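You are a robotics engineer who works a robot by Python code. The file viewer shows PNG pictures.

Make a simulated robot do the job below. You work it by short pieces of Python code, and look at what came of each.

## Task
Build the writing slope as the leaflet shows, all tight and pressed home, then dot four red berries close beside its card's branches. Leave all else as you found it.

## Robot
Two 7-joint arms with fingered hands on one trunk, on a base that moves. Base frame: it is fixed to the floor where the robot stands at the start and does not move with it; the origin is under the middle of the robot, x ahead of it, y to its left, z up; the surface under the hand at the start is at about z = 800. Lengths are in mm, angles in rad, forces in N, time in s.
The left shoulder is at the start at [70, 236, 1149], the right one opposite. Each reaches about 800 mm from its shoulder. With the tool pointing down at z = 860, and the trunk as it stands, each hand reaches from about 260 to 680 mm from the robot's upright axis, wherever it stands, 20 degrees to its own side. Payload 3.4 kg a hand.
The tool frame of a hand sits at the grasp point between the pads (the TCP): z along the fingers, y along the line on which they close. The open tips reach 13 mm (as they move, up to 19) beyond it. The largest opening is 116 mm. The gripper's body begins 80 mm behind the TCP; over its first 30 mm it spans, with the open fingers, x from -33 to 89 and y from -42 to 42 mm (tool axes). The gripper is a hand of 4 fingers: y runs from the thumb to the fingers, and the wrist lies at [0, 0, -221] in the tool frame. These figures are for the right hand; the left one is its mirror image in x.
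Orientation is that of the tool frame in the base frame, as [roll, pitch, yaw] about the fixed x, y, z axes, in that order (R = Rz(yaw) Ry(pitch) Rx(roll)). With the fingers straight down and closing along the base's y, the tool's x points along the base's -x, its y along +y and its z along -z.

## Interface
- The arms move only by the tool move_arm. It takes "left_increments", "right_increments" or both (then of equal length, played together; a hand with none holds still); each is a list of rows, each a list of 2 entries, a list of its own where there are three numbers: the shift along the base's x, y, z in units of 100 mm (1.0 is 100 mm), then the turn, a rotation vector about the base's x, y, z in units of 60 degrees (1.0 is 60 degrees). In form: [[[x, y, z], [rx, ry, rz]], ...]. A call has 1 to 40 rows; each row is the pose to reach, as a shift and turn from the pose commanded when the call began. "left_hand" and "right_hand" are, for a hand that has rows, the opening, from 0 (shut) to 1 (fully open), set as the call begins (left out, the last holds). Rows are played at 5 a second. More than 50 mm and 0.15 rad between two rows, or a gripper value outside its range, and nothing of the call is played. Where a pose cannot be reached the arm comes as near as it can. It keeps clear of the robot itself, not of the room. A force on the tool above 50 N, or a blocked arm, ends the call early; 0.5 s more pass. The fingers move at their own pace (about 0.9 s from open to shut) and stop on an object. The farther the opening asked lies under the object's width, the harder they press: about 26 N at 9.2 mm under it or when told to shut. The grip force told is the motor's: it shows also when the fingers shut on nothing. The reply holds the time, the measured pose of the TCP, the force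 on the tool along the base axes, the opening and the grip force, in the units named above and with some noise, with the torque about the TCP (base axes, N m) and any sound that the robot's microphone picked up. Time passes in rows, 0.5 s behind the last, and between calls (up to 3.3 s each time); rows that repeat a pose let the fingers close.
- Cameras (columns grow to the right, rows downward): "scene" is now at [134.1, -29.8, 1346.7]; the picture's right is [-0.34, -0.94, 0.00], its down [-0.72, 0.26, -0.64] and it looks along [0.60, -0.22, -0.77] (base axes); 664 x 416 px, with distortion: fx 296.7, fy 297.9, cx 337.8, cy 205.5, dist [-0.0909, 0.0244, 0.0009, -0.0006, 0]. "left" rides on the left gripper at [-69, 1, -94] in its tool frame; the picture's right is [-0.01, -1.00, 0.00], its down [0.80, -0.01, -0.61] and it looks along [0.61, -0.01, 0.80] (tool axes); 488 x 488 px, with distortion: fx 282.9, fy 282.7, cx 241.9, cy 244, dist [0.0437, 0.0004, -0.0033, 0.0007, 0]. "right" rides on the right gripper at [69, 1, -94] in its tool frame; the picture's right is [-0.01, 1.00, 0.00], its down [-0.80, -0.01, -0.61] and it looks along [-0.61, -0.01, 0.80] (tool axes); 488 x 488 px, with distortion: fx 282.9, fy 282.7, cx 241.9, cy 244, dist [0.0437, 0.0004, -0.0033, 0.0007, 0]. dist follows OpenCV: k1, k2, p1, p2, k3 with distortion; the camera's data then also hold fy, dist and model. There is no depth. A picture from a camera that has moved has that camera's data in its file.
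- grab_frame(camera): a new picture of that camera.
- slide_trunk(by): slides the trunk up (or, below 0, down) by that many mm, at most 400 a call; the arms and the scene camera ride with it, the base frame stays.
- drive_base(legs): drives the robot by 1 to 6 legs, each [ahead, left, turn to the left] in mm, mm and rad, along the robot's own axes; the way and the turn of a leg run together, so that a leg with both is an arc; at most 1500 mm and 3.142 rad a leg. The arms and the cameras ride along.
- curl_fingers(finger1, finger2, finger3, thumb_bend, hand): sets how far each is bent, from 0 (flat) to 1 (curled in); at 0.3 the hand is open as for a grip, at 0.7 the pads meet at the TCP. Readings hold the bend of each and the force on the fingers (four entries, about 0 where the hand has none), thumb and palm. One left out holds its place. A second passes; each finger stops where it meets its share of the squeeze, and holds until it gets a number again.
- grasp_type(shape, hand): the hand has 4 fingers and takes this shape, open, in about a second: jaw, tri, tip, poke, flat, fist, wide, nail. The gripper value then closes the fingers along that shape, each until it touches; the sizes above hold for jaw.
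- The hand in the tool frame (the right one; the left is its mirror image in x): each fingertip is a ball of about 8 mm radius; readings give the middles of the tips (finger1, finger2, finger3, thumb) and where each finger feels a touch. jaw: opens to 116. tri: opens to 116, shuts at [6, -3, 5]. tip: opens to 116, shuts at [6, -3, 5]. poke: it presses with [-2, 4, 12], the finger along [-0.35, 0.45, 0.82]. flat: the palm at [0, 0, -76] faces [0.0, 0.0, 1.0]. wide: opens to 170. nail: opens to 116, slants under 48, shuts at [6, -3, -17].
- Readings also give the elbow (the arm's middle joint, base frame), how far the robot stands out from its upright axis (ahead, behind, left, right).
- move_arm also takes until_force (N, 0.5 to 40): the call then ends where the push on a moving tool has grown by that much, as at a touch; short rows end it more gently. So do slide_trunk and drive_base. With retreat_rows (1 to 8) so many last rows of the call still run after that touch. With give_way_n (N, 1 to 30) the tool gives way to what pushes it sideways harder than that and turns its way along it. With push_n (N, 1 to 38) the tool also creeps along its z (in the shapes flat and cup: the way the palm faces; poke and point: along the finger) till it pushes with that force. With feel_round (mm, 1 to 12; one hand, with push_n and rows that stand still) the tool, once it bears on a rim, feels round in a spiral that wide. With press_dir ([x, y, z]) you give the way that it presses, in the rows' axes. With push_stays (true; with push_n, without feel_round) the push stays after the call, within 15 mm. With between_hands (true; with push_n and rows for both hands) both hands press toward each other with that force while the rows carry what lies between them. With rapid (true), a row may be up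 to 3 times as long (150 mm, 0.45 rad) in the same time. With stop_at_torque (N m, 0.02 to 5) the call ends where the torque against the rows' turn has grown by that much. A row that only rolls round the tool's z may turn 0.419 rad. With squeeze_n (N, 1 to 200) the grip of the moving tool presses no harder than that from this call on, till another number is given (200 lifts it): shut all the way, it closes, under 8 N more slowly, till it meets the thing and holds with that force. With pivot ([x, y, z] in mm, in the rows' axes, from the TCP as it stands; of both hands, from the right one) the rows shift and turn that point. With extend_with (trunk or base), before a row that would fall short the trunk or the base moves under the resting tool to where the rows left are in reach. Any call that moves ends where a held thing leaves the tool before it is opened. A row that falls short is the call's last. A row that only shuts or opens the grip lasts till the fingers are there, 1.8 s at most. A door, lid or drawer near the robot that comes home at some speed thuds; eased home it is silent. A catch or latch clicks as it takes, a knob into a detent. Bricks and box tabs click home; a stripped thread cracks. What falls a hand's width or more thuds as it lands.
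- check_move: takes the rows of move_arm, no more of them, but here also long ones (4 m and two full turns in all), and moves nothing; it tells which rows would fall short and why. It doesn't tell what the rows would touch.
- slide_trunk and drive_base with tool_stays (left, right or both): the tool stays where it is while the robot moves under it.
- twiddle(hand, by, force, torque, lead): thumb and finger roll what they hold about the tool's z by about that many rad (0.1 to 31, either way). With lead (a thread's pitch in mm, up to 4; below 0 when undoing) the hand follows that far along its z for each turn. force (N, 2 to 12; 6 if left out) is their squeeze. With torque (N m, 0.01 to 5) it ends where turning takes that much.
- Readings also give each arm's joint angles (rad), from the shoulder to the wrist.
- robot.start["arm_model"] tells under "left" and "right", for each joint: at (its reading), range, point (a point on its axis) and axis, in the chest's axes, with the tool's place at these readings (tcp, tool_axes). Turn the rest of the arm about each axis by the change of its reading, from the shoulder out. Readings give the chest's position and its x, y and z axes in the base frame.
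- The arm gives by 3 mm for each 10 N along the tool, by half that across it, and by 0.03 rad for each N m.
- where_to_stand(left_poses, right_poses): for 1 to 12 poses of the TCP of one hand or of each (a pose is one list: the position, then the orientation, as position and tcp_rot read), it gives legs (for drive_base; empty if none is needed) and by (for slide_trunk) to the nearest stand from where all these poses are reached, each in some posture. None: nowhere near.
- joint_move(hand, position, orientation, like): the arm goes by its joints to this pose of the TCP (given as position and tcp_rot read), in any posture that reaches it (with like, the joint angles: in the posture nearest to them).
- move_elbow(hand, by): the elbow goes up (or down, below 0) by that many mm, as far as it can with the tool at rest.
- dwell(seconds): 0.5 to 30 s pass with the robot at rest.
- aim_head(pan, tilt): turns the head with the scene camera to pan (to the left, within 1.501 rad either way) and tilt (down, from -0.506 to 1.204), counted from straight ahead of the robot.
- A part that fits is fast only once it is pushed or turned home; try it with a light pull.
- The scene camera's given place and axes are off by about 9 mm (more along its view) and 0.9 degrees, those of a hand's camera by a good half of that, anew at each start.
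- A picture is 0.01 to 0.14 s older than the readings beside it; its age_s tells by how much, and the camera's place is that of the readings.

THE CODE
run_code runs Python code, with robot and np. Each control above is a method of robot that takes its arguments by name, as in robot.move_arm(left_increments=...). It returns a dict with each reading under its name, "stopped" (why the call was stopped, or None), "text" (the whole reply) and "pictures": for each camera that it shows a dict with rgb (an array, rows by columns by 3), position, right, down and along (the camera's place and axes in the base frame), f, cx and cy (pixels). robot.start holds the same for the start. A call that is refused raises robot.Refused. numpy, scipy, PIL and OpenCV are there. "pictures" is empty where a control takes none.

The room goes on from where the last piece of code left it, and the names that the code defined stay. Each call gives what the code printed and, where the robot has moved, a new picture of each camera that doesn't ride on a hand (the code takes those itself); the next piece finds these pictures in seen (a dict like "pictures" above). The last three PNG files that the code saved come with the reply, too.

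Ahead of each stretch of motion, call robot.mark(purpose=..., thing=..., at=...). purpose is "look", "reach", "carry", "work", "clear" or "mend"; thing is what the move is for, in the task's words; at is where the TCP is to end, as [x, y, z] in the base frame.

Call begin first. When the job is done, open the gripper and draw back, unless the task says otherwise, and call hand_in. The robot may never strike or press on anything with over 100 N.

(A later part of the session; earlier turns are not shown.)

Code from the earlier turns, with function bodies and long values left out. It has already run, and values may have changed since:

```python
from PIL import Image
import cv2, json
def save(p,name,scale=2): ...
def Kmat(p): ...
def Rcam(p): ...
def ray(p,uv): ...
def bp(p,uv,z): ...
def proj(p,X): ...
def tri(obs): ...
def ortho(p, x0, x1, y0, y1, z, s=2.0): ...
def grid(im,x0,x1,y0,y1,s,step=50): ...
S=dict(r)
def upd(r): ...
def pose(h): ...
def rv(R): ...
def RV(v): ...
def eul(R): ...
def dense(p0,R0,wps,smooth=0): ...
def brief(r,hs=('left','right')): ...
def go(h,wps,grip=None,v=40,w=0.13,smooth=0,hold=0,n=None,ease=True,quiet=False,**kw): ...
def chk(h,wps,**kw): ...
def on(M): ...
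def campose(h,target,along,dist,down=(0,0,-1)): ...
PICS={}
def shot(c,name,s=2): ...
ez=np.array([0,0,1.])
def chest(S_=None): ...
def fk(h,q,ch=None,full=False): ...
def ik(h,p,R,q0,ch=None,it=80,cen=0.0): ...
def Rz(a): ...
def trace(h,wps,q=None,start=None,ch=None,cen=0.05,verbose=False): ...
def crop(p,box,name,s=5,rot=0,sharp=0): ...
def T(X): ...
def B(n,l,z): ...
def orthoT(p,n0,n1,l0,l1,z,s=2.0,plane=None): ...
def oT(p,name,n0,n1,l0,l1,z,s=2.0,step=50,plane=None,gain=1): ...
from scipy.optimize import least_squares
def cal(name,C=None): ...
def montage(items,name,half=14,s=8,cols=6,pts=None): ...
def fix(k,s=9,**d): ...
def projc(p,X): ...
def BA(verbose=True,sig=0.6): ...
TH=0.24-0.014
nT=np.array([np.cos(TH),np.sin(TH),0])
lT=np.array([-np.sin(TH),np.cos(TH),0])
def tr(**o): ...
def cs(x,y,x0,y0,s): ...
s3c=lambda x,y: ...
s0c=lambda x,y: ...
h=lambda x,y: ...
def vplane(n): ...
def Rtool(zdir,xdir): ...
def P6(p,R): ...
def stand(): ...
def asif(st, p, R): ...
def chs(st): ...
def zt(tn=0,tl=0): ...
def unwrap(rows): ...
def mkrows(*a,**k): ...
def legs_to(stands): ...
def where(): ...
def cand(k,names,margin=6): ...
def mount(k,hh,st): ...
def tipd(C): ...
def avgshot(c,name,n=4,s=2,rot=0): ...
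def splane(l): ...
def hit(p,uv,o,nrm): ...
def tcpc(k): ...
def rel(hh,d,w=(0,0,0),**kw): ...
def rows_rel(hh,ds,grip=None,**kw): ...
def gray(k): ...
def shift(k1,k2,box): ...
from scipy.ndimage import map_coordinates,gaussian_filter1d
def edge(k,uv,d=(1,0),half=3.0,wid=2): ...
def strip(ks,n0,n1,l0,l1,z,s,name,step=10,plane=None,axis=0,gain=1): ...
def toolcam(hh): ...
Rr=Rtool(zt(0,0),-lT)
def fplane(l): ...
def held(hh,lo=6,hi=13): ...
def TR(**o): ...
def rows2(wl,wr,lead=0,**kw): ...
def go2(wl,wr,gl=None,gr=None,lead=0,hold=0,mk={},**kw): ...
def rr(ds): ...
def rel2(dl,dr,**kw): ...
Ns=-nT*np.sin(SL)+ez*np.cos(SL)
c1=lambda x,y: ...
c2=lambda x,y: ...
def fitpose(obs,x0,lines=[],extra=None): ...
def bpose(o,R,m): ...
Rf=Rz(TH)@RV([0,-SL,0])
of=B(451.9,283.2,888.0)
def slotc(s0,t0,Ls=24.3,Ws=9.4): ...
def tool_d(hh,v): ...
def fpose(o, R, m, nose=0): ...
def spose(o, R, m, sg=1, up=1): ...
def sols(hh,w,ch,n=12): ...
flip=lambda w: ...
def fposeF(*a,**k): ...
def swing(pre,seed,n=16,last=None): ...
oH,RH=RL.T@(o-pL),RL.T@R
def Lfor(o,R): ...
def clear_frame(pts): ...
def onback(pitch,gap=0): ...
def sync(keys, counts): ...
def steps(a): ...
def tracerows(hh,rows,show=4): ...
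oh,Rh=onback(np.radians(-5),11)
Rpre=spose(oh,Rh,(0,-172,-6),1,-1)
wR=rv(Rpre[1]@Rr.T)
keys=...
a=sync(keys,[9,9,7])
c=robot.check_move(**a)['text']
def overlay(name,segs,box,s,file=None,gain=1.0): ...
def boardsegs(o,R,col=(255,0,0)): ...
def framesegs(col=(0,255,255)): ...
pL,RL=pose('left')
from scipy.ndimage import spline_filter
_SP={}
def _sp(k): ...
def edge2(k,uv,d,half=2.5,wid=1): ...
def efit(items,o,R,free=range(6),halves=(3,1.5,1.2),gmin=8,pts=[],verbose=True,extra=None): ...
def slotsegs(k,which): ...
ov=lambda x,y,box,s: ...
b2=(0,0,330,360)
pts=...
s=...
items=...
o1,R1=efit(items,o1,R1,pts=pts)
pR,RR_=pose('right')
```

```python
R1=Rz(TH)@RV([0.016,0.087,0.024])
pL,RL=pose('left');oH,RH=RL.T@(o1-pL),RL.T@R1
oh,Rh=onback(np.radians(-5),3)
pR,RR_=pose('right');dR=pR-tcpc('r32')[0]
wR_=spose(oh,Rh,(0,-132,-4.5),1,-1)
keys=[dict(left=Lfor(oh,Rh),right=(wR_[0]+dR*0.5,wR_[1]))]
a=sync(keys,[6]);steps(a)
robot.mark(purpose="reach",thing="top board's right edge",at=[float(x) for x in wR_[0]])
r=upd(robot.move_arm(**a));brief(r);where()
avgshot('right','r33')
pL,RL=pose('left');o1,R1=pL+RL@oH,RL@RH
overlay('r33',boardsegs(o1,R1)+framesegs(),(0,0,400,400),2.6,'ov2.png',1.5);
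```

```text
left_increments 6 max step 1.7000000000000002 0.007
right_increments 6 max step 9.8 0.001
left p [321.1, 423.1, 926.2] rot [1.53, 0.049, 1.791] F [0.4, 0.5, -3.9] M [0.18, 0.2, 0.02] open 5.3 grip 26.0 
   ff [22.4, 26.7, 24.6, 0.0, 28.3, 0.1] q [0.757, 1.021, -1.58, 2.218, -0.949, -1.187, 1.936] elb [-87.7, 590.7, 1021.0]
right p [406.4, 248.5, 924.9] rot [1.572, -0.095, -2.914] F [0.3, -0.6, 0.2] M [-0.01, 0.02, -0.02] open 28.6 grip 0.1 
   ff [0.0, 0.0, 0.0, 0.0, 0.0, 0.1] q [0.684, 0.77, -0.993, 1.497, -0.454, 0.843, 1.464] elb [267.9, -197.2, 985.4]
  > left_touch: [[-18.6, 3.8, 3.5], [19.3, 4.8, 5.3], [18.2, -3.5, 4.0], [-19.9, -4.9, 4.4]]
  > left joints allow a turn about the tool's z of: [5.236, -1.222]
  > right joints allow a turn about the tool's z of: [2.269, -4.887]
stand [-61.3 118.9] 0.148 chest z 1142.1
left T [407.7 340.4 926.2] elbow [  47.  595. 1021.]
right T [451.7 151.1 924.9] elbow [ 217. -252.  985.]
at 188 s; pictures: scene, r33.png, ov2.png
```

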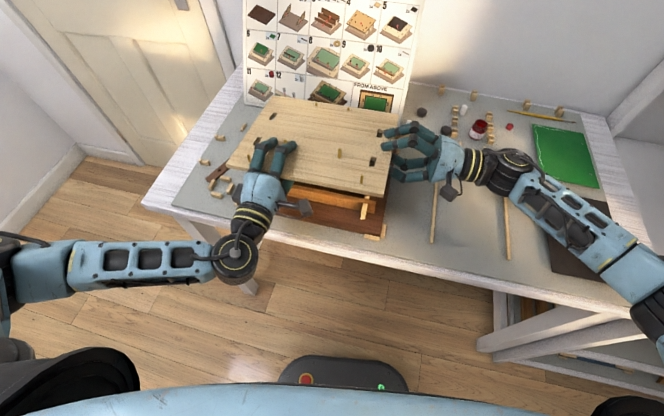

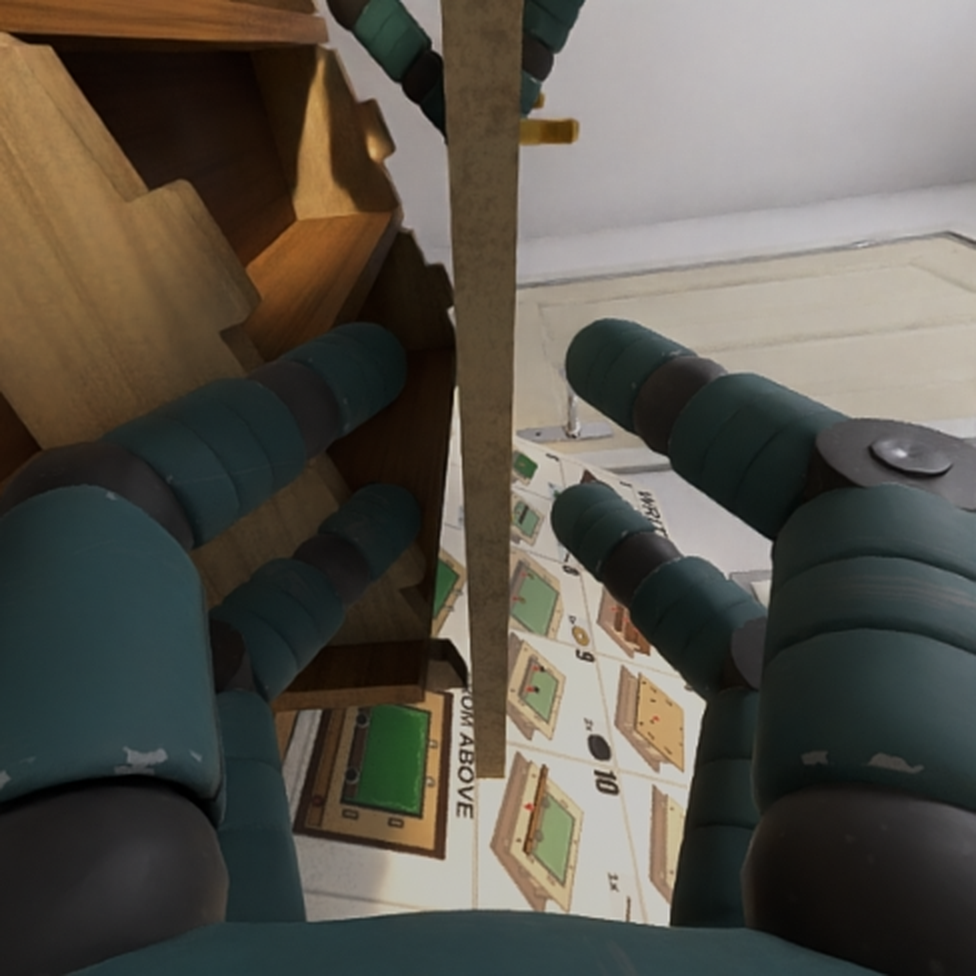

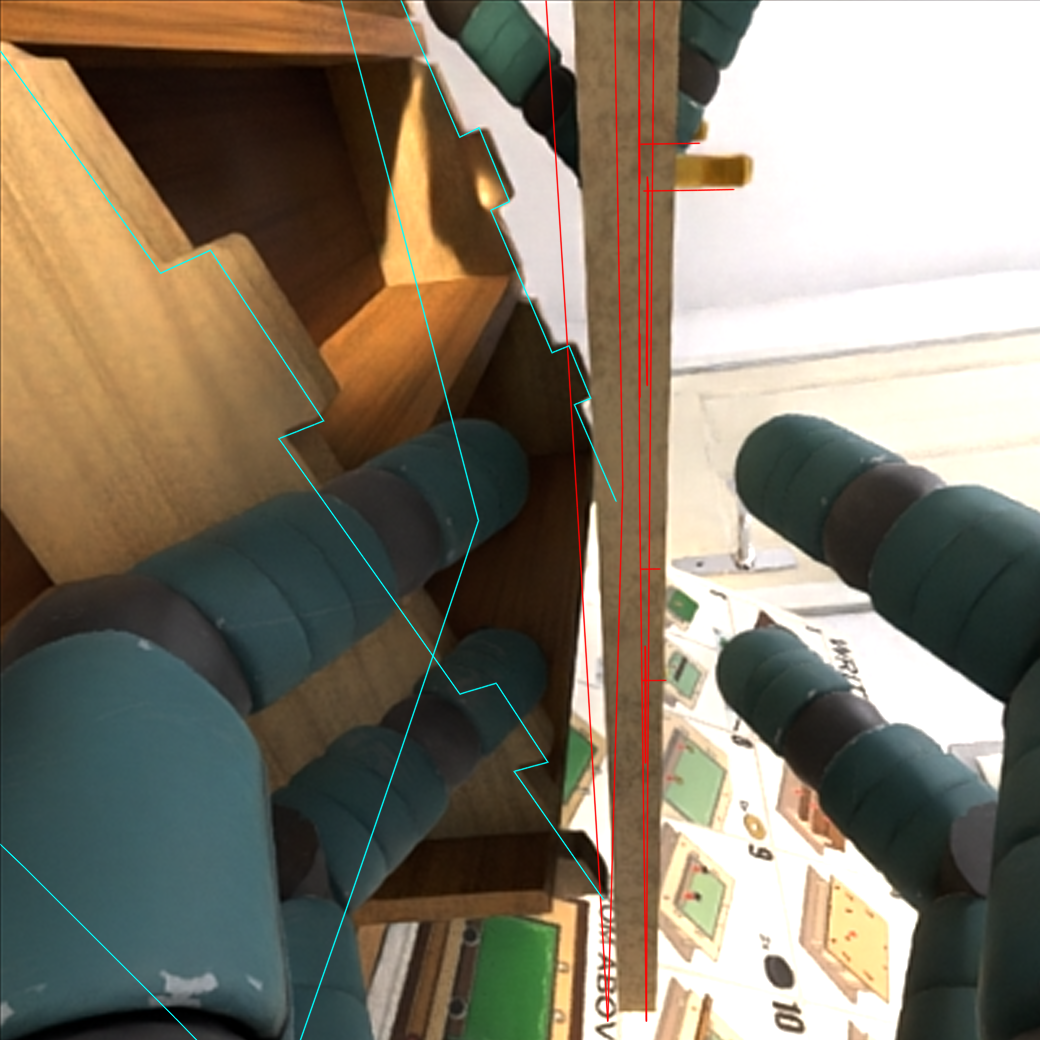

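```python
r=rows_rel('right',[(0,0,0)]*2,grip=0,squeeze_n=200);print(S['left_mean force'],S['left_finger forces'])
pL,RL=pose('left')
def pitchL(a):return RV(a*lT)@RL
for end in [(B(430,385,990),pitchL(1.6)),(B(430,385,985),pitchL(1.3)),(B(430,385,990),Rz(0.6)@pitchL(1.6)),(B(430,385,990),Rz(-0.6)@pitchL(1.6))]:
    WL=[(pL-nT*25+ez*1,RL),(pL-nT*88,pitchL(0.12)),(B(322,345,985),pitchL(0.6)),end]
    rows=mkrows(pL,RL,WL,v=25,smooth=6);print(len(rows),robot.check_move(left_increments=rows)['text'].split('\n')[0])
    q,w_,el=trace('left',WL);print(q.round(2),np.round(w_,2),T(el).round())
```

```text
right p [407.0, 250.0, 924.3] rot [1.572, -0.095, -2.915] F [-0.9, 1.1, -0.5] M [0.03, 0.01, -0.05] open 5.2 grip 26.4 
   ff [24.8, 25.2, 24.8, 0.0, 25.4, 0.0] q [0.684, 0.77, -0.993, 1.497, -0.454, 0.84, 1.464] elb [265.4, -202.1, 985.2]
  > left_mean force: [-0.14, -0.2, -3.66]
  > left_touch: [[-17.7, 4.0, 3.2], [19.6, 4.6, 5.4], [18.7, -4.1, 4.8], [-18.6, -5.2, 3.9]]
  > right_mean force: [-0.32, 0.07, -0.09]
  > right_touch: [[19.6, 6.5, 3.9], [-19.1, 6.0, 3.7], [-19.2, -3.0, 3.9], [18.0, -3.3, 4.4]]
  > right joints allow a turn about the tool's z of: [2.269, -4.887]
   T [452.7 152.4 924.3] F(T) [-0.6  1.3 -0.5] M(T) [ 0.03  0.   -0.05]
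[-0.14, -0.2, -3.66] [23.1, 25.8, 24.2, 0.1, 28.2, 0.0]
16 left hand would fall short: row 5, 6, 7, 8, 9, 10, 11, 12, 13, 14, 15, 16 (row 5: joint 4 at its end (1 is at the shoulder); short by 16.0 mm and 0.122 rad; another posture of the arm reaches the last pose; with extend_with the robot looks for a place from which the rows are in reach)
[ 1.6   0.69 -1.41  1.5   1.58 -1.75  0.71] [242.63   0.  ] [ 174.  547. 1154.]
14 left hand would fall short: row 5, 6, 7, 8, 9, 10, 11, 12, 13, 14 (row 5: joint 4 at its end (1 is at the shoulder); short by 13.0 mm and 0.122 rad; another posture of the arm reaches the last pose; with extend_with the robot looks for a place from which the rows are in reach)
[ 1.4   0.85 -1.2   1.84  1.3  -1.61  0.83] [240.63   0.  ] [ 139.  579. 1118.]
18 left hand would fall short: row 5, 6, 7, 8, 9, 10, 11, 12, 13, 14, 15, 16, 17, 18 (row 5: joint 4 at its end (1 is at the shoulder); short by 12.0 mm and 0.105 rad; another posture of the arm reaches the last pose; with extend_with the robot looks for a place from which the rows are in reach)
[ 1.62  0.68 -1.43  1.5   1.59 -1.74  1.32] [242.58   0.  ] [ 174.  546. 1157.]
18 left hand would fall short: row 5, 6, 7, 8, 9, 10, 11, 12, 13, 14, 15, 16, 17, 18 (row 5: joint 4 at its end (1 is at the shoulder); short by 12.0 mm and 0.105 rad; another posture of the arm reaches the last pose; with extend_with the robot looks for a place from which the rows are in reach)
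[ 1.62  0.69 -1.43  1.49  1.6  -1.74  0.11] [242.58   0.  ] [ 174.  547. 1157.]
at 189 s; pictures: scene
```

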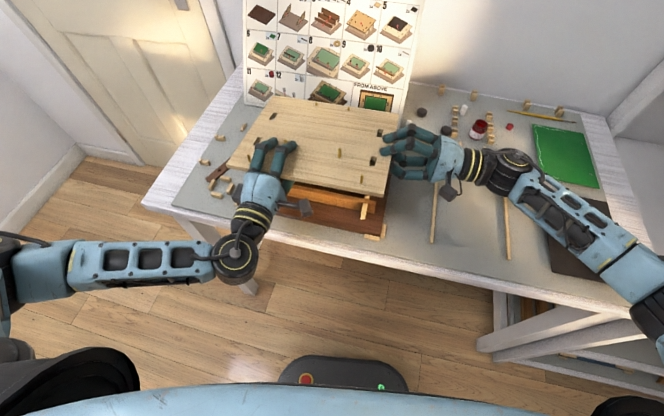

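```python
def yp(y,a):return Rz(y)@RV(a*lT)@RL
for mid in [[(B(326,385,940),yp(-0.3,0.12)),(B(365,430,990),yp(-0.45,0.7))],[(B(326,370,935),yp(-0.3,0.05)),(B(345,420,975),yp(-0.6,0.45))]]:
  for end in [(B(440,385,985),yp(0,1.6))]:
    WL=[(pL-nT*25+ez*1,RL),(pL-nT*86-ez*1,RL)]+mid+[end]
    rows=mkrows(pL,RL,WL,v=25,smooth=6);print(len(rows),robot.check_move(left_increments=rows)['text'].split('\n')[0])
    q,w_,el=trace('left',WL);print(q.round(2),np.round(w_,2),T(el).round())
```

```text
20 every row is in reach
[-0.65  2.57  0.26  1.58 -0.35  0.9   3.  ] [173.61   0.  ] [ 110.  528. 1312.]
21 left hand would fall short: row 12, 16, 17, 18, 19, 20, 21 (row 12: joint 7 at its end (1 is at the shoulder); short by 5.0 mm and 0.07 rad; another posture of the arm reaches the last pose; with extend_with the robot looks for a place from which the rows are in reach)
[-0.65  2.57  0.26  1.58 -0.35  0.9   3.  ] [173.61   0.  ] [ 110.  528. 1312.]
at 189 s; pictures: scene
```

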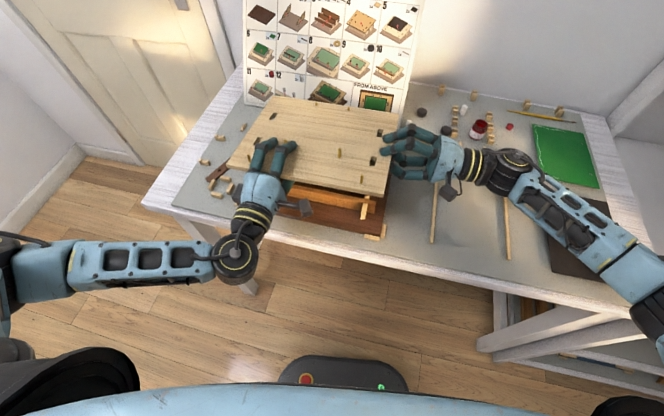

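```python
robot.mark(purpose="clear",thing="top board",at=[float(x) for x in B(326,385,945)])
WL=[(pL-nT*25+ez*0,RL),(pL-nT*87-ez*2,RL),(B(322,385,945),yp(-0.3,0.12))]
rows=[[[0,0,0],[0,0,0]]]*3+mkrows(pL,RL,WL,v=16,smooth=6)
c=robot.check_move(left_increments=rows)['text']
if 'every row' in c:
    r=upd(robot.move_arm(left_increments=rows,left_hand=0.25));brief(r);where()
else:print(c)
avgshot('scene','s46');avgshot('right','r34');avgshot('left','l40')
```

```text
left p [228.7, 448.3, 943.8] rot [1.65, 0.052, 1.498] F [-1.0, -0.3, 0.1] M [-0.01, -0.02, -0.01] open 29.8 grip 0.1 
   ff [0.0, 0.0, 0.0, 0.1, 0.0, 0.1] q [0.761, 1.637, -1.628, 2.482, -1.29, -0.719, 2.374] elb [-207.1, 602.7, 1132.5]
right p [407.0, 249.8, 924.0] rot [1.575, -0.088, -2.915] F [0.7, -0.4, 0.2] M [0.02, -0.23, -0.08] open 5.2 grip 26.2 
   ff [22.1, 27.2, 24.7, 0.0, 26.5, 0.0] q [0.684, 0.77, -0.993, 1.497, -0.456, 0.84, 1.461] elb [266.1, -197.5, 985.6]
  > right_touch: [[18.0, 4.2, 4.3], [-19.6, 5.2, 4.2], [-17.8, -3.5, 3.4], [17.3, -4.6, 4.2]]
  > left joints allow a turn about the tool's z of: [5.236, -0.524]
stand [-61.2 118.8] 0.148 chest z 1142.0
left T [323.3 385.7 943.8] elbow [ -67.  634. 1132.]
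right T [452.6 152.2 924. ] elbow [ 215. -252.  986.]
at 194 s; pictures: scene, s46.png, r34.png, l40.png
```

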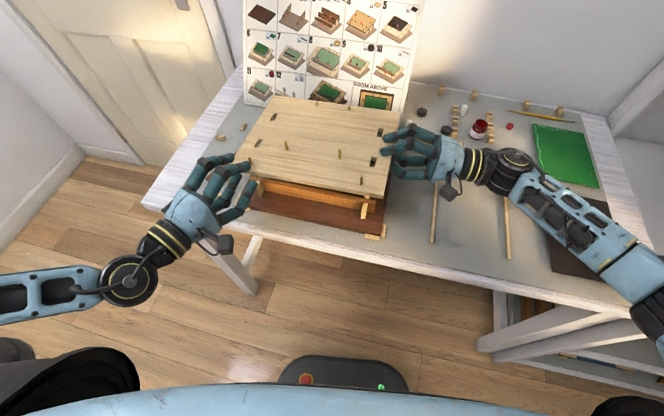

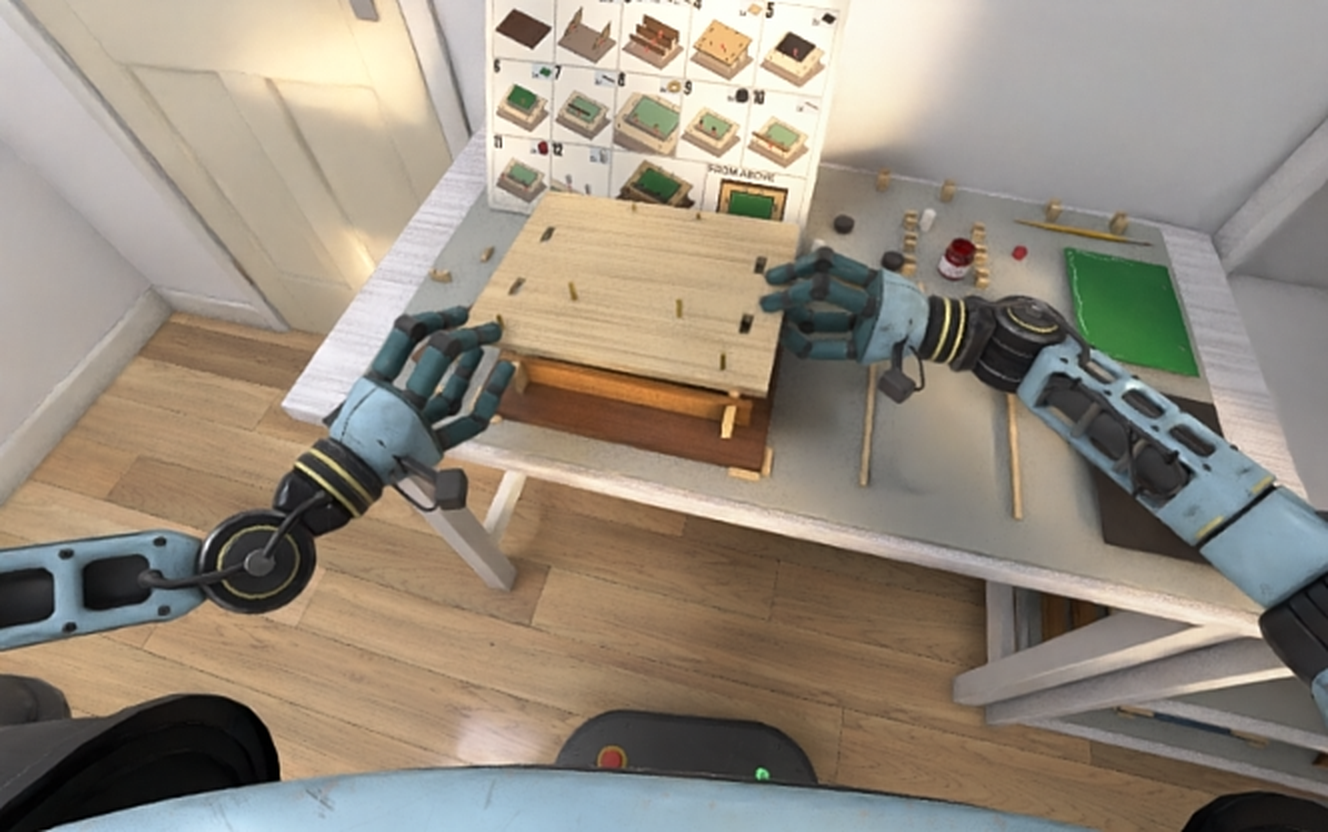

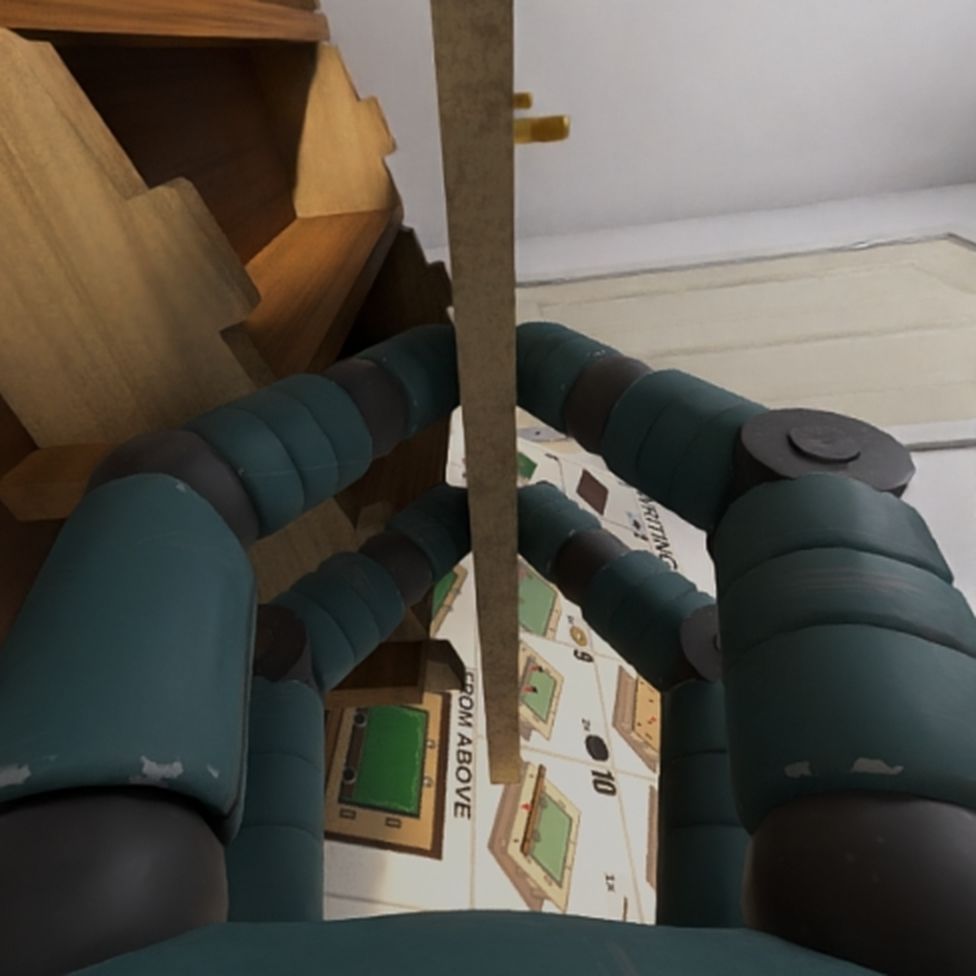

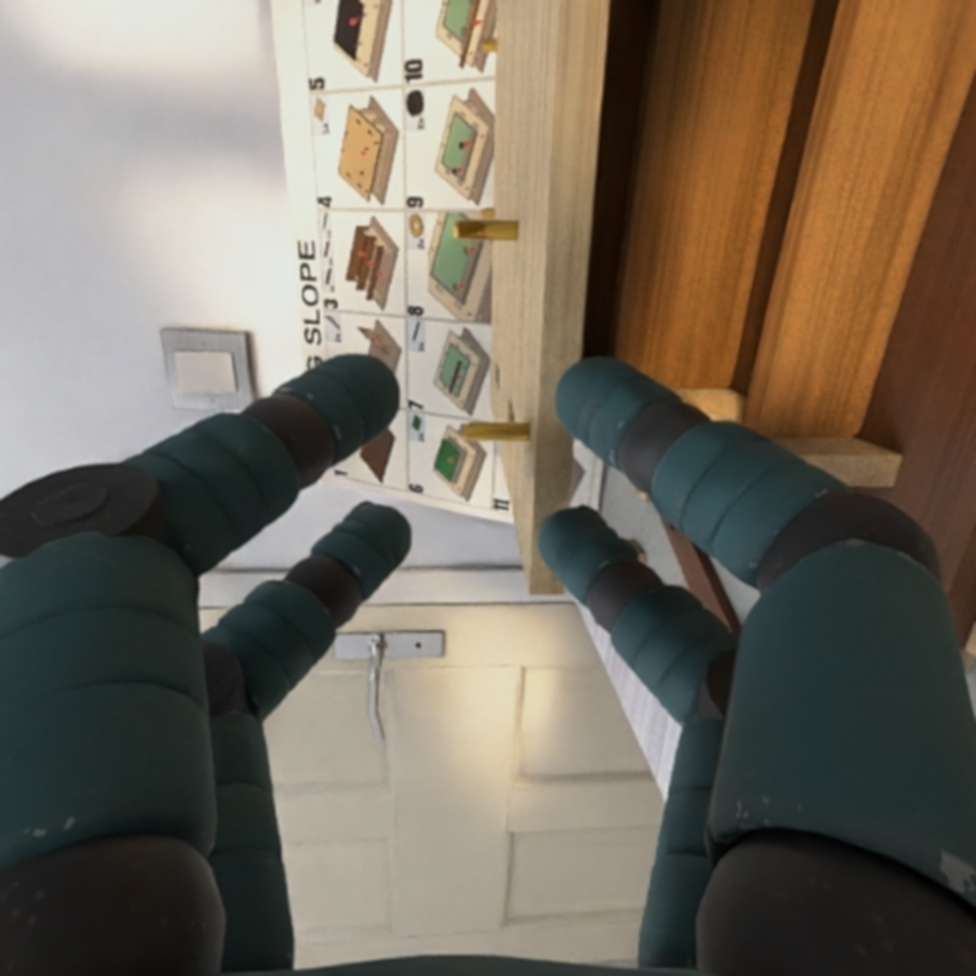

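```python
_cal0=globals().get('_cal0',cal)
FIX={}
def cal(name,C=None):
    p=_cal0(name,C)
    if name in FIX:
        Q,d=FIX[name];p['position']=Q@p['position']+d
        for k_ in('right','down','along'):p[k_]=Q@p[k_]
    return p
def refcam(k,segs,o=None,R=None,sp=1.2,sr=0.003,pts=[],**kw):
    # shift the picture's pose so that known edges (given in the frame o,R) fit
    o=of if o is None else o;R=Rf if R is None else R
    FIX.pop(k,None);c=cal(k)['position']
    def ex(o2,R2):
        Q=R@R2.T;return np.r_[(Q@(c-o2)+o-c)/sp*0.5,rv(Q)/sr*0.5]
    o2,R2=efit([(k,a,b) for a,b in segs],o,R,extra=ex,pts=[(k,u,m) for u,m in pts],**kw);Q=R@R2.T;FIX[k]=(Q,o-Q@o2)
    print(k,'cam moved',T(cal(k)['position']-c).round(1),rv(Q).round(4))
fb=lambda n,l,z:tuple(Rf.T@(B(n,l,z)-of))
def prof(b,which):
    A=dict(a=((-75,b,-9),(-55,b,-9)),f0=((-52,b,-8),(-52,b,-3)),f=((-49,b,-1),(-31,b,-1)),f1=((-28,b,-3),(-28,b,-8)),m=((-26,b,-9),(-8,b,-9)),m2=((8,b,-9),(26,b,-9)),b0=((28,b,-8),(28,b,-3)),b=((31,b,-1),(49,b,-1)),b1=((52,b,-3),(52,b,-8)),z=((54,b,-9),(74,b,-9)),z2=((88,b,-9),(101,b,-9)))
    return [A[w] for w in which.split()]
refcam('r34',prof(-105.5,'a f m')+prof(-114.5,'f1')+prof(-105.5,'f0')+prof(105.5,'a f0 f f1 m m2 b0 b'),halves=(5,2,1.2),gmin=4)
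refcam('s46',[(fb(329,150,823.9),fb(329,410,823.9)),(fb(340,133,823.9),fb(400,133,823.9)),(fb(356,168.7,826),fb(356,168.7,850))],halves=(2,1.2))
pR,RR_=pose('right');pL,RL=pose('left')
o1,R1=onback(np.radians(-3.5),1)
overlay('s46',boardsegs(o1,R1)+framesegs(),(225,85,415,250),6,'ov1.png');overlay('r34',boardsegs(o1,R1)+framesegs(),(0,0,330,410),3,'ov2.png',1.5);
```

```text
n 63 rms 0.29 per seg [0.0, -0.1, 0.2, 0.2, 0.1, 0.1, -0.2, 0.0, 0.1, 0.1, -0.0, None, -0.2]
r34 cam moved [-0.   1.6  0.3] [-0.008  0.     0.003]
n 13 rms 0.25 per seg [0.0, 0.1, -0.3]
s46 cam moved [-0.1 -0.1  0. ] [-0.001  0.     0.001]
at 194 s; pictures: ov1.png, ov2.png
```

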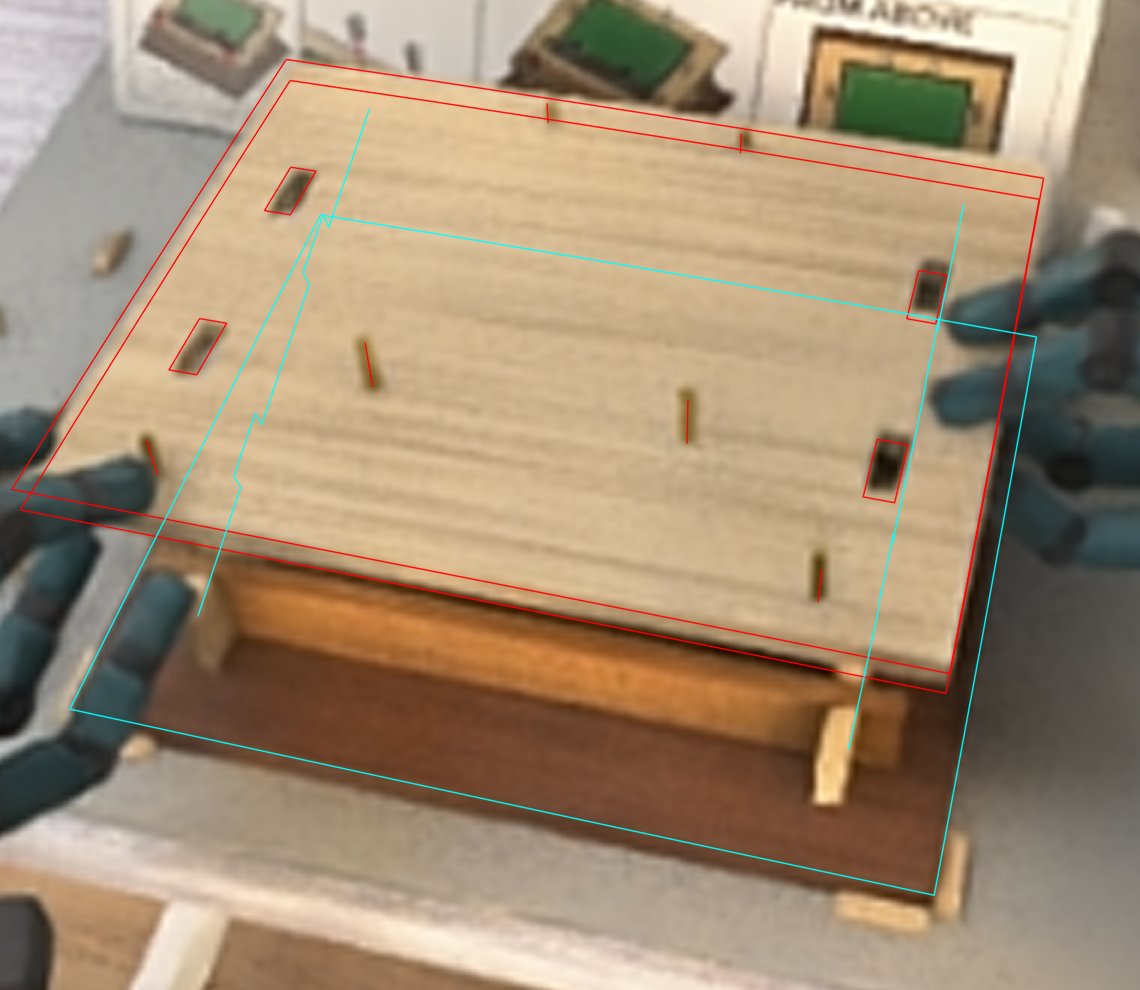

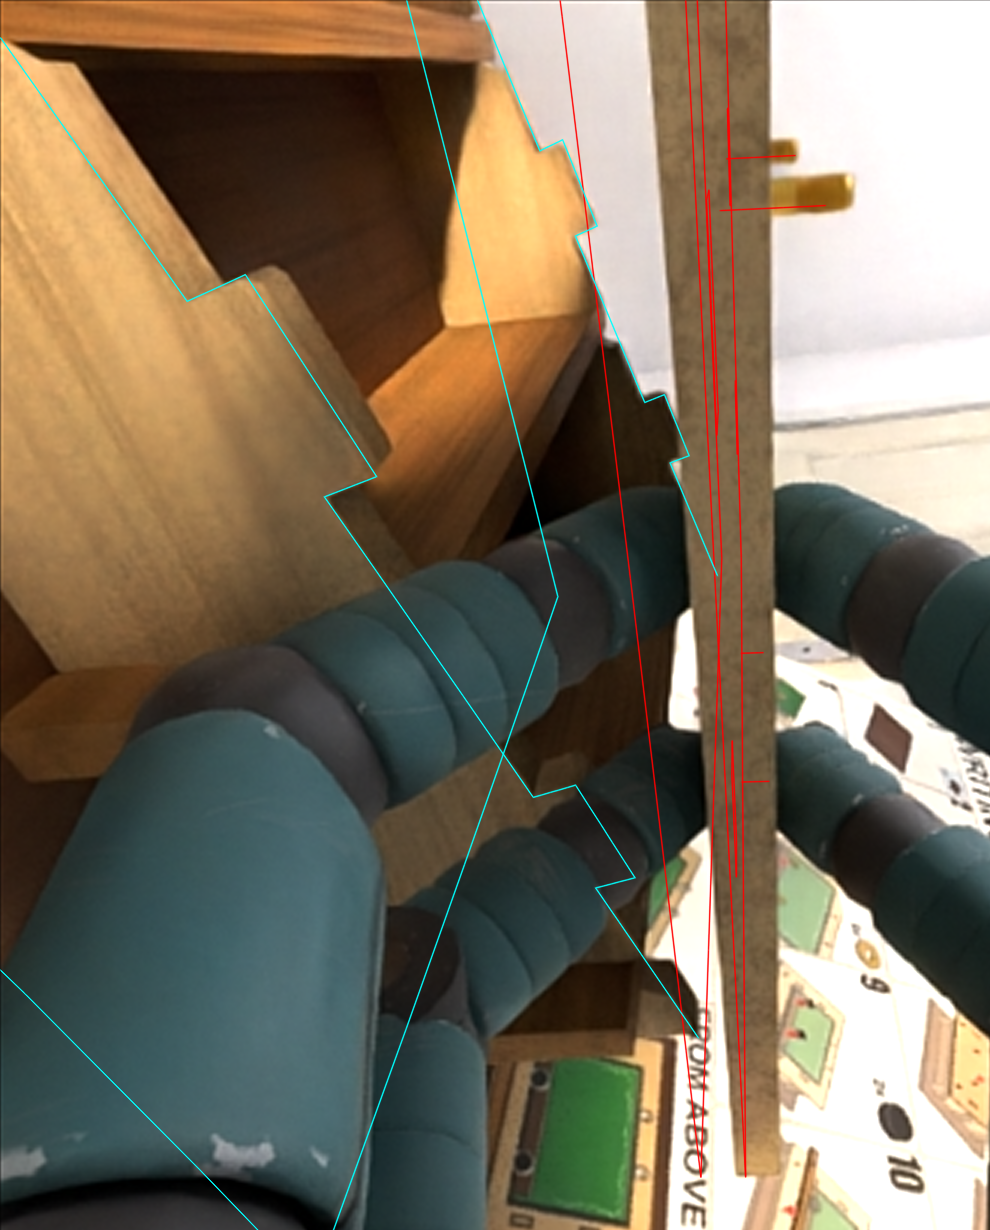

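```python
FIX.pop('r34')
b3=(0,0)
pts=[('r34',ov(737,1174,b3,3),(112,-140,-9)),('r34',ov(781,1174,b3,3),(112,-140,0)),('r34',ov(852,190,b3,3),(-44,-50,18)),('r34',ov(797,151,b3,3),(-44,50,18))]
b1=(225,85)
o1,R1,s=fitpose(pts+[('s46',ov(688,391,b1,6),(-44,-50,18)),('s46',ov(819,552,b1,6),(-94.5,-100,14)),('s46',ov(363,340,b1,6),(-44,50,18)),('s46',ov(293,189,b1,6),(40,110,0)),('s46',ov(930,287,b1,6),(40,-110,0))],np.r_[T(o1),0,0.06,0],[('r34',ov(647,5,b3,3),(-100,-140,-9),(100,-140,-9)),('r34',ov(770,5,b3,3),(-100,-140,0),(100,-140,0))])
print(T(o1).round(1),rv(Rz(-TH)@R1).round(4),s.fun.round(1))
its=lambda k:[(k,(112,130,0),(112,-130,0)),(k,(-60,140,0),(100,140,0)),(k,(-105,-140,0),(-60,-140,0)),(k,(70,-140,0),(105,-140,0)),(k,(-110.5,70,-9),(-110.5,-135,-9))]+slotsegs(k,[(40,110),(-40,110),(40,-110),(-40,-110)])
o1,R1=efit(its('s46')+[('r34',(-60,-140,0),(-35,-140,0)),('r34',(-60,-140,-9),(-35,-140,-9)),('r34',(50,-140,0),(105,-140,0)),('r34',(50,-140,-9),(105,-140,-9))],o1,R1,pts=pts);print(T(o1).round(1),rv(Rz(-TH)@R1).round(4))
for l in(173.2,393.1):print('corner in board',(R1.T@(B(554,l,906)-o1)).round(1))
pc,Rc=tcpc('r34');print('R tcp in board',(R1.T@(pR-o1)).round(1),(R1.T@(pc-o1)).round(1),rv(R1.T@Rc@spose(np.zeros(3),np.eye(3),(0,0,0),1,-1)[1].T).round(3))
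overlay('r34',boardsegs(o1,R1)+framesegs(),(0,0,330,410),3,'ov2.png',1.5);overlay('s46',boardsegs(o1,R1)+framesegs(),(225,85,415,250),6,'ov1.png');
```

```text
[451.2 281.9 926.4] [-0.021  0.053 -0.012] [-0.3  0.1  0.2 -0.5 -1.7  0.1  0.3 -0.2 -0.  -0.1  0.3  1.4  0.3 -0.7  0.3 -0.8  0.6 -0.4  0.1  0.3]
n 121 rms 0.47 per seg [-0.1, -0.1, 0.0, -0.5, 0.1, 0.3, 0.1, 0.1, 0.4, 0.6, -0.1, 0.2, 0.4, 0.4, 0.4, 0.1, -0.1, 0.1, 0.1, -0.2, 0.1, -0.0, 0.0, -0.0, 0.0]
[451.1 282.  925. ] [-0.03   0.054 -0.01 ]
corner in board [ 104.9 -107.2  -16.6]
corner in board [102.5 112.6 -10.1]
R tcp in board [   3.  -129.6   -4.8] [   2.7 -130.3   -5.6] [0.027 0.035 0.01 ]
at 194 s; pictures: ov2.png, ov1.png
```

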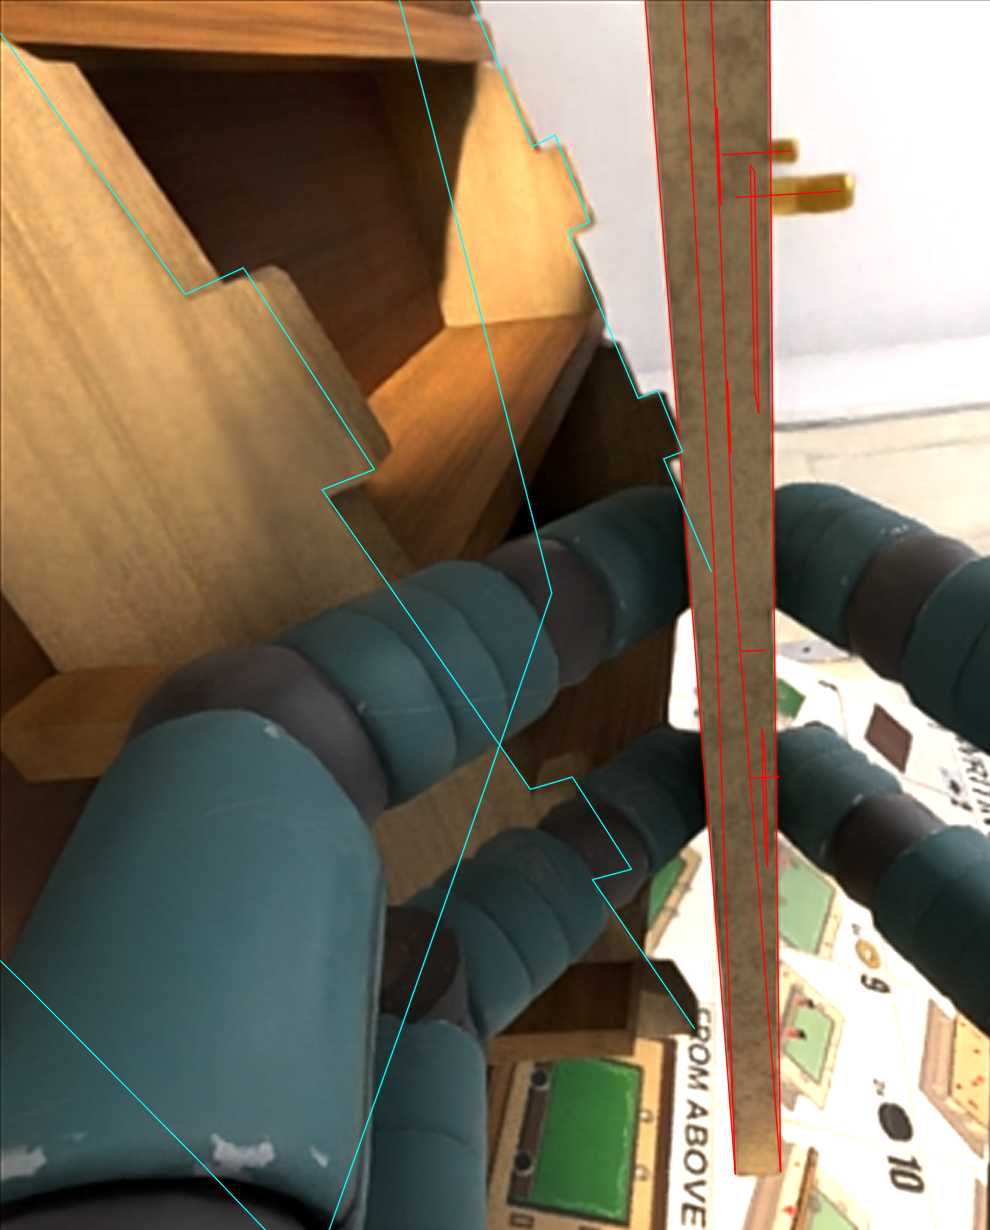

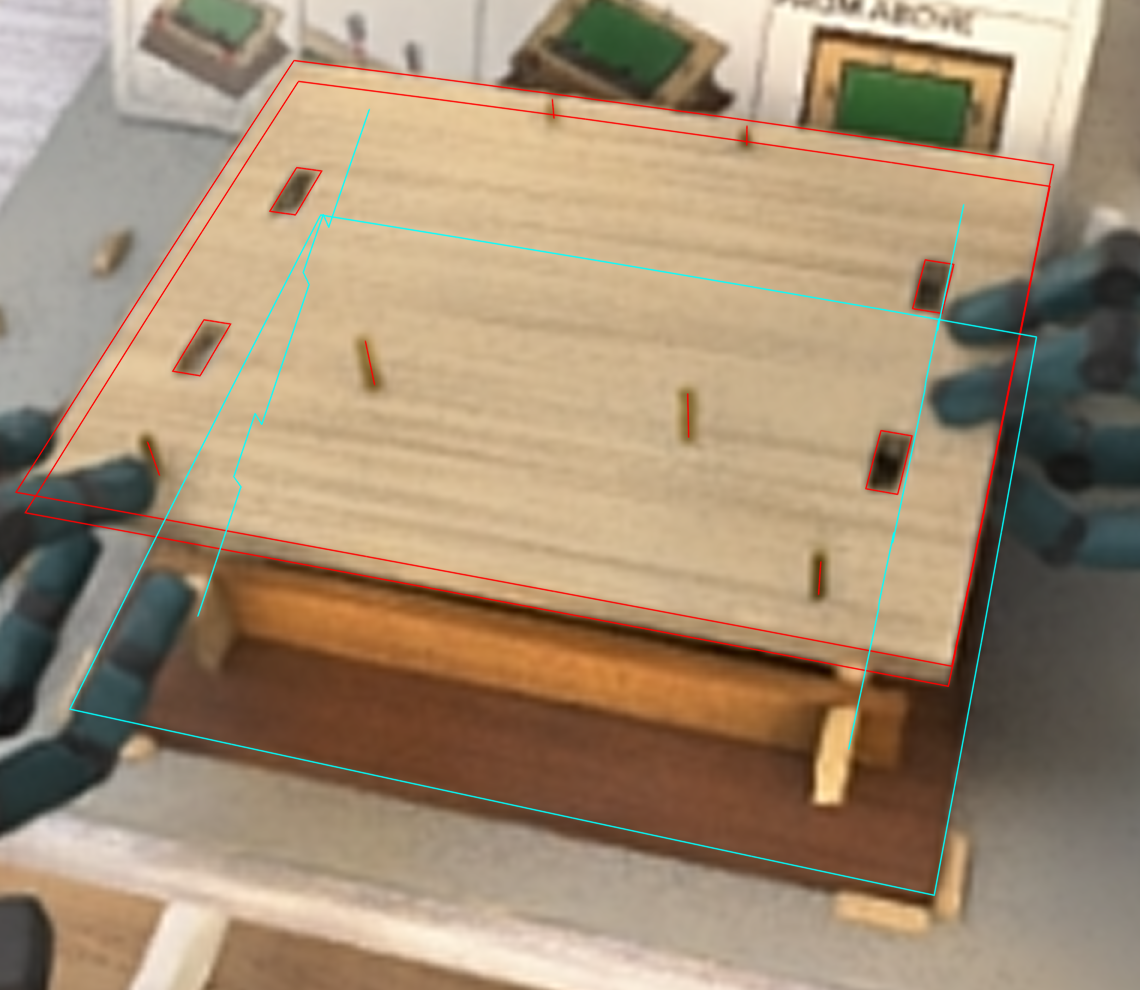

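```python
pL,RL=pose('left');pR,RR_=pose('right')
print([(R1.T@(pL+RL@np.array(t)-o1)).round(1) for t in S['left_fingertips']])
def Rb_(ds=0,dt=0,dn=0,yaw=0):
    R=Rf@RV([0,0,yaw]);return of+Rf@np.array([2.8+ds,-130+dt,-5+dn]),R@RV([0,0,0.01])@spose(np.zeros(3),np.eye(3),(0,0,0),1,-1)[1]
RLv=Rtool(-Ns,lT)
for endR,endp in [(RLv,of+Rf@np.array([0,95,70.])),(Rtool(-ez,lT),B(445,380,970))]:
    wv=rv(endR@RL.T)
    keys=[dict(left=(pL+B(-2,14,32),RV(0.1*wv)@Rz(-0.05)@RL),right=(pR,RR_)),
      dict(left=(B(362,415,1000),RV(0.45*wv)@Rz(-0.15)@RL),right=((pR+Rb_(dn=11)[0])/2,RV(0.5*rv(Rb_()[1]@RR_.T))@RR_)),
      dict(left=(endp,endR),right=Rb_(dn=11))]
    a=sync(keys,[3,7,10]);steps(a);print(robot.check_move(**a)['text'].split('\n')[0])
```

```text
[array([-131.1,   82.5,   36.9]), array([-119.1,  118. ,   36.6]), array([-120. ,  118.4,   -7. ]), array([-131.5,   83.9,   -8.2])]
left_increments 20 max step 15.4 0.098
right_increments 20 max step 2.8000000000000003 0.033
left hand would fall short: row 2, 3, 4, 5, 6, 7, 8, 9, 10, 11, 12, 13, 14 (row 2: joint 4 at its end (1 is at the shoulder); short by 12.0 mm and 0.035 rad; another posture of the arm reaches the last pose; with extend_with the robot looks for a place from which the rows are in reach)
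left_increments 20 max step 15.4 0.115
right_increments 20 max step 2.8000000000000003 0.033
left hand would fall short: row 2, 3, 4, 5, 6, 7, 8, 9, 10, 11, 12, 13, 14 (row 2: joint 4 at its end (1 is at the shoulder); short by 13.0 mm and 0.052 rad; another posture of the arm reaches the last pose; with extend_with the robot looks for a place from which the rows are in reach)
at 194 s; pictures: scene
```

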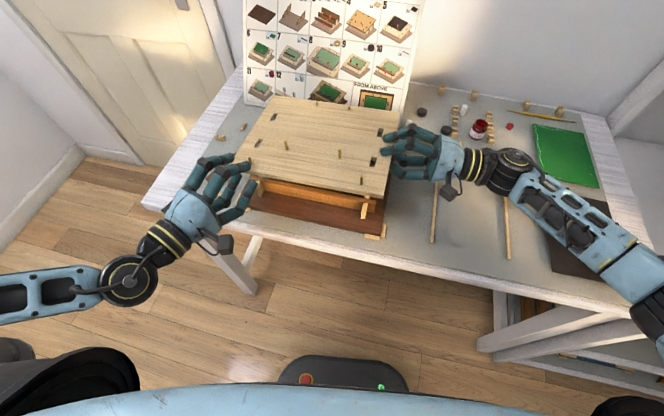

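```python
def yp2(y,a,roll=0):return Rz(y)@RV(a*lT)@Rtool(nT,lT)@RV([0,0,roll])
print(rv(yp2(-0.3,0.08)@RL.T))
for yaw_end in (0,-0.8,0.8,-1.57):
    endR=RV(-Ns*-yaw_end)@RLv;endp=of+Rf@np.array([0,100,75.])
    mR=yp2(-0.45,0.6,-yaw_end*0.2)
    keys=[dict(left=(pL+B(-1.5,48,16),Rz(-0.03)@RL),right=(pR,RR_)),
      dict(left=(B(385,470,990),mR),right=((pR+Rb_(dn=11)[0])/2,RV(0.5*rv(Rb_()[1]@RR_.T))@RR_)),
      dict(left=(endp,endR),right=Rb_(dn=11))]
    a=sync(keys,[3,7,11]);steps(a);print(yaw_end,robot.check_move(**a)['text'].split('\n')[0])
```

```text
[ 0.052 -0.003 -0.001]
left_increments 21 max step 22.0 0.102
right_increments 21 max step 2.8000000000000003 0.033
0 left hand would fall short: row 7, 8, 15, 16, 17, 18, 19, 20, 21 (row 7: joint 7 at its end (1 is at the shoulder); short by 12.0 mm and 0.087 rad; another posture of the arm reaches the last pose; with extend_with the robot looks for a place from which the rows are in reach)
left_increments 21 max step 22.0 0.11
right_increments 21 max step 2.8000000000000003 0.033
-0.8 left hand would fall short: row 7, 8, 9 (row 7: joint 7 at its end (1 is at the shoulder); short by 11.0 mm and 0.087 rad; another posture of the arm reaches the last pose; with extend_with the robot looks for a place from which the rows are in reach)
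left_increments 21 max step 22.0 0.161
right_increments 21 max step 2.8000000000000003 0.033
0.8 left hand would fall short: row 15, 16, 17, 18, 19, 20, 21 (row 15: joint 2, 7 at its end (1 is at the shoulder); short by 15.0 mm and 0.175 rad; another posture of the arm reaches the last pose; with extend_with the robot looks for a place from which the rows are in reach)
left_increments 21 max step 22.0 0.135
right_increments 21 max step 2.8000000000000003 0.033
-1.57 left hand would fall short: row 7, 8, 9, 10, 11, 12, 13, 14, 15, 16, 17, 18, 19 (row 7: joint 7 at its end (1 is at the shoulder); short by 4.0 mm and 0.035 rad; another posture of the arm reaches the last pose; with extend_with the robot looks for a place from which the rows are in reach)
at 194 s; pictures: scene
```

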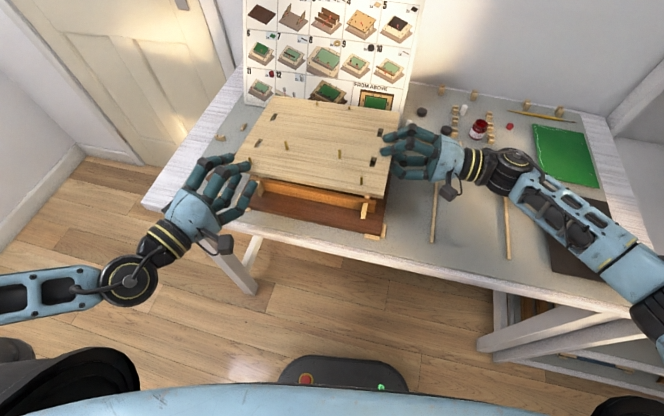

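```python
q0=np.array(S['left_joint angles'])
k1=(pL+B(-1.5,45,18),RL)
qa,e,el,m=ik('left',*k1,q0);print(qa.round(2),e)
endR=Rtool(-Ns,-lT);endp=of+Rf@np.array([0,95,80.])
qe,e,el,m=ik('left',endp,endR,[1.5,0.9,-1.4,1.6,-1.5,1.75,0.9]);print(qe.round(2),e,T(el).round())
HP=np.array([[x,y,z] for x in(-30,30) for y,z in((-25,15),(25,15),(-55,-38),(55,-38),(-42,-110),(42,-110))]+[[-89,0,-95]])
path=[fk('left',qa+(qe-qa)*f)[:2] for f in np.linspace(0,1,11)[1:]]
for p_,R_ in path:
    X=np.array([T(x) for x in p_+HP@R_.T]);ins=X[(X[:,0]>335)&(X[:,1]<428)]
    print(T(p_).round(),T(R_[:,2]).round(2),ins[:,2].min().round() if len(ins) else None,X[:,0].max().round())
```

```text
[ 0.8   1.78 -1.59  2.44 -1.45 -0.62  2.65] 1.4094371098991408e-05
[ 1.53  0.83 -1.4   1.79 -1.76  1.53  0.79] 1.3963797922744281e-05 [ 144.  574. 1138.]
[339. 401. 944.] [ 0.89 -0.42 -0.17] 912.0 368.0
[354. 377. 928.] [ 0.81 -0.52 -0.27] 890.0 384.0
[367. 358. 914.] [ 0.72 -0.58 -0.38] 873.0 401.0
[378. 346. 903.] [ 0.64 -0.59 -0.49] 862.0 417.0
[390. 340. 897.] [ 0.55 -0.57 -0.61] 858.0 431.0
[401. 341. 896.] [ 0.48 -0.51 -0.72] 862.0 442.0
[412. 346. 902.] [ 0.41 -0.42 -0.81] 871.0 453.0
[421. 355. 915.] [ 0.35 -0.29 -0.89] 885.0 466.0
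[428. 366. 936.] [ 0.3  -0.15 -0.94] 909.0 473.0
[431. 378. 965.] [ 0.26 -0.   -0.97] 944.0 474.0
at 194 s; pictures: none, as the robot has not moved
```

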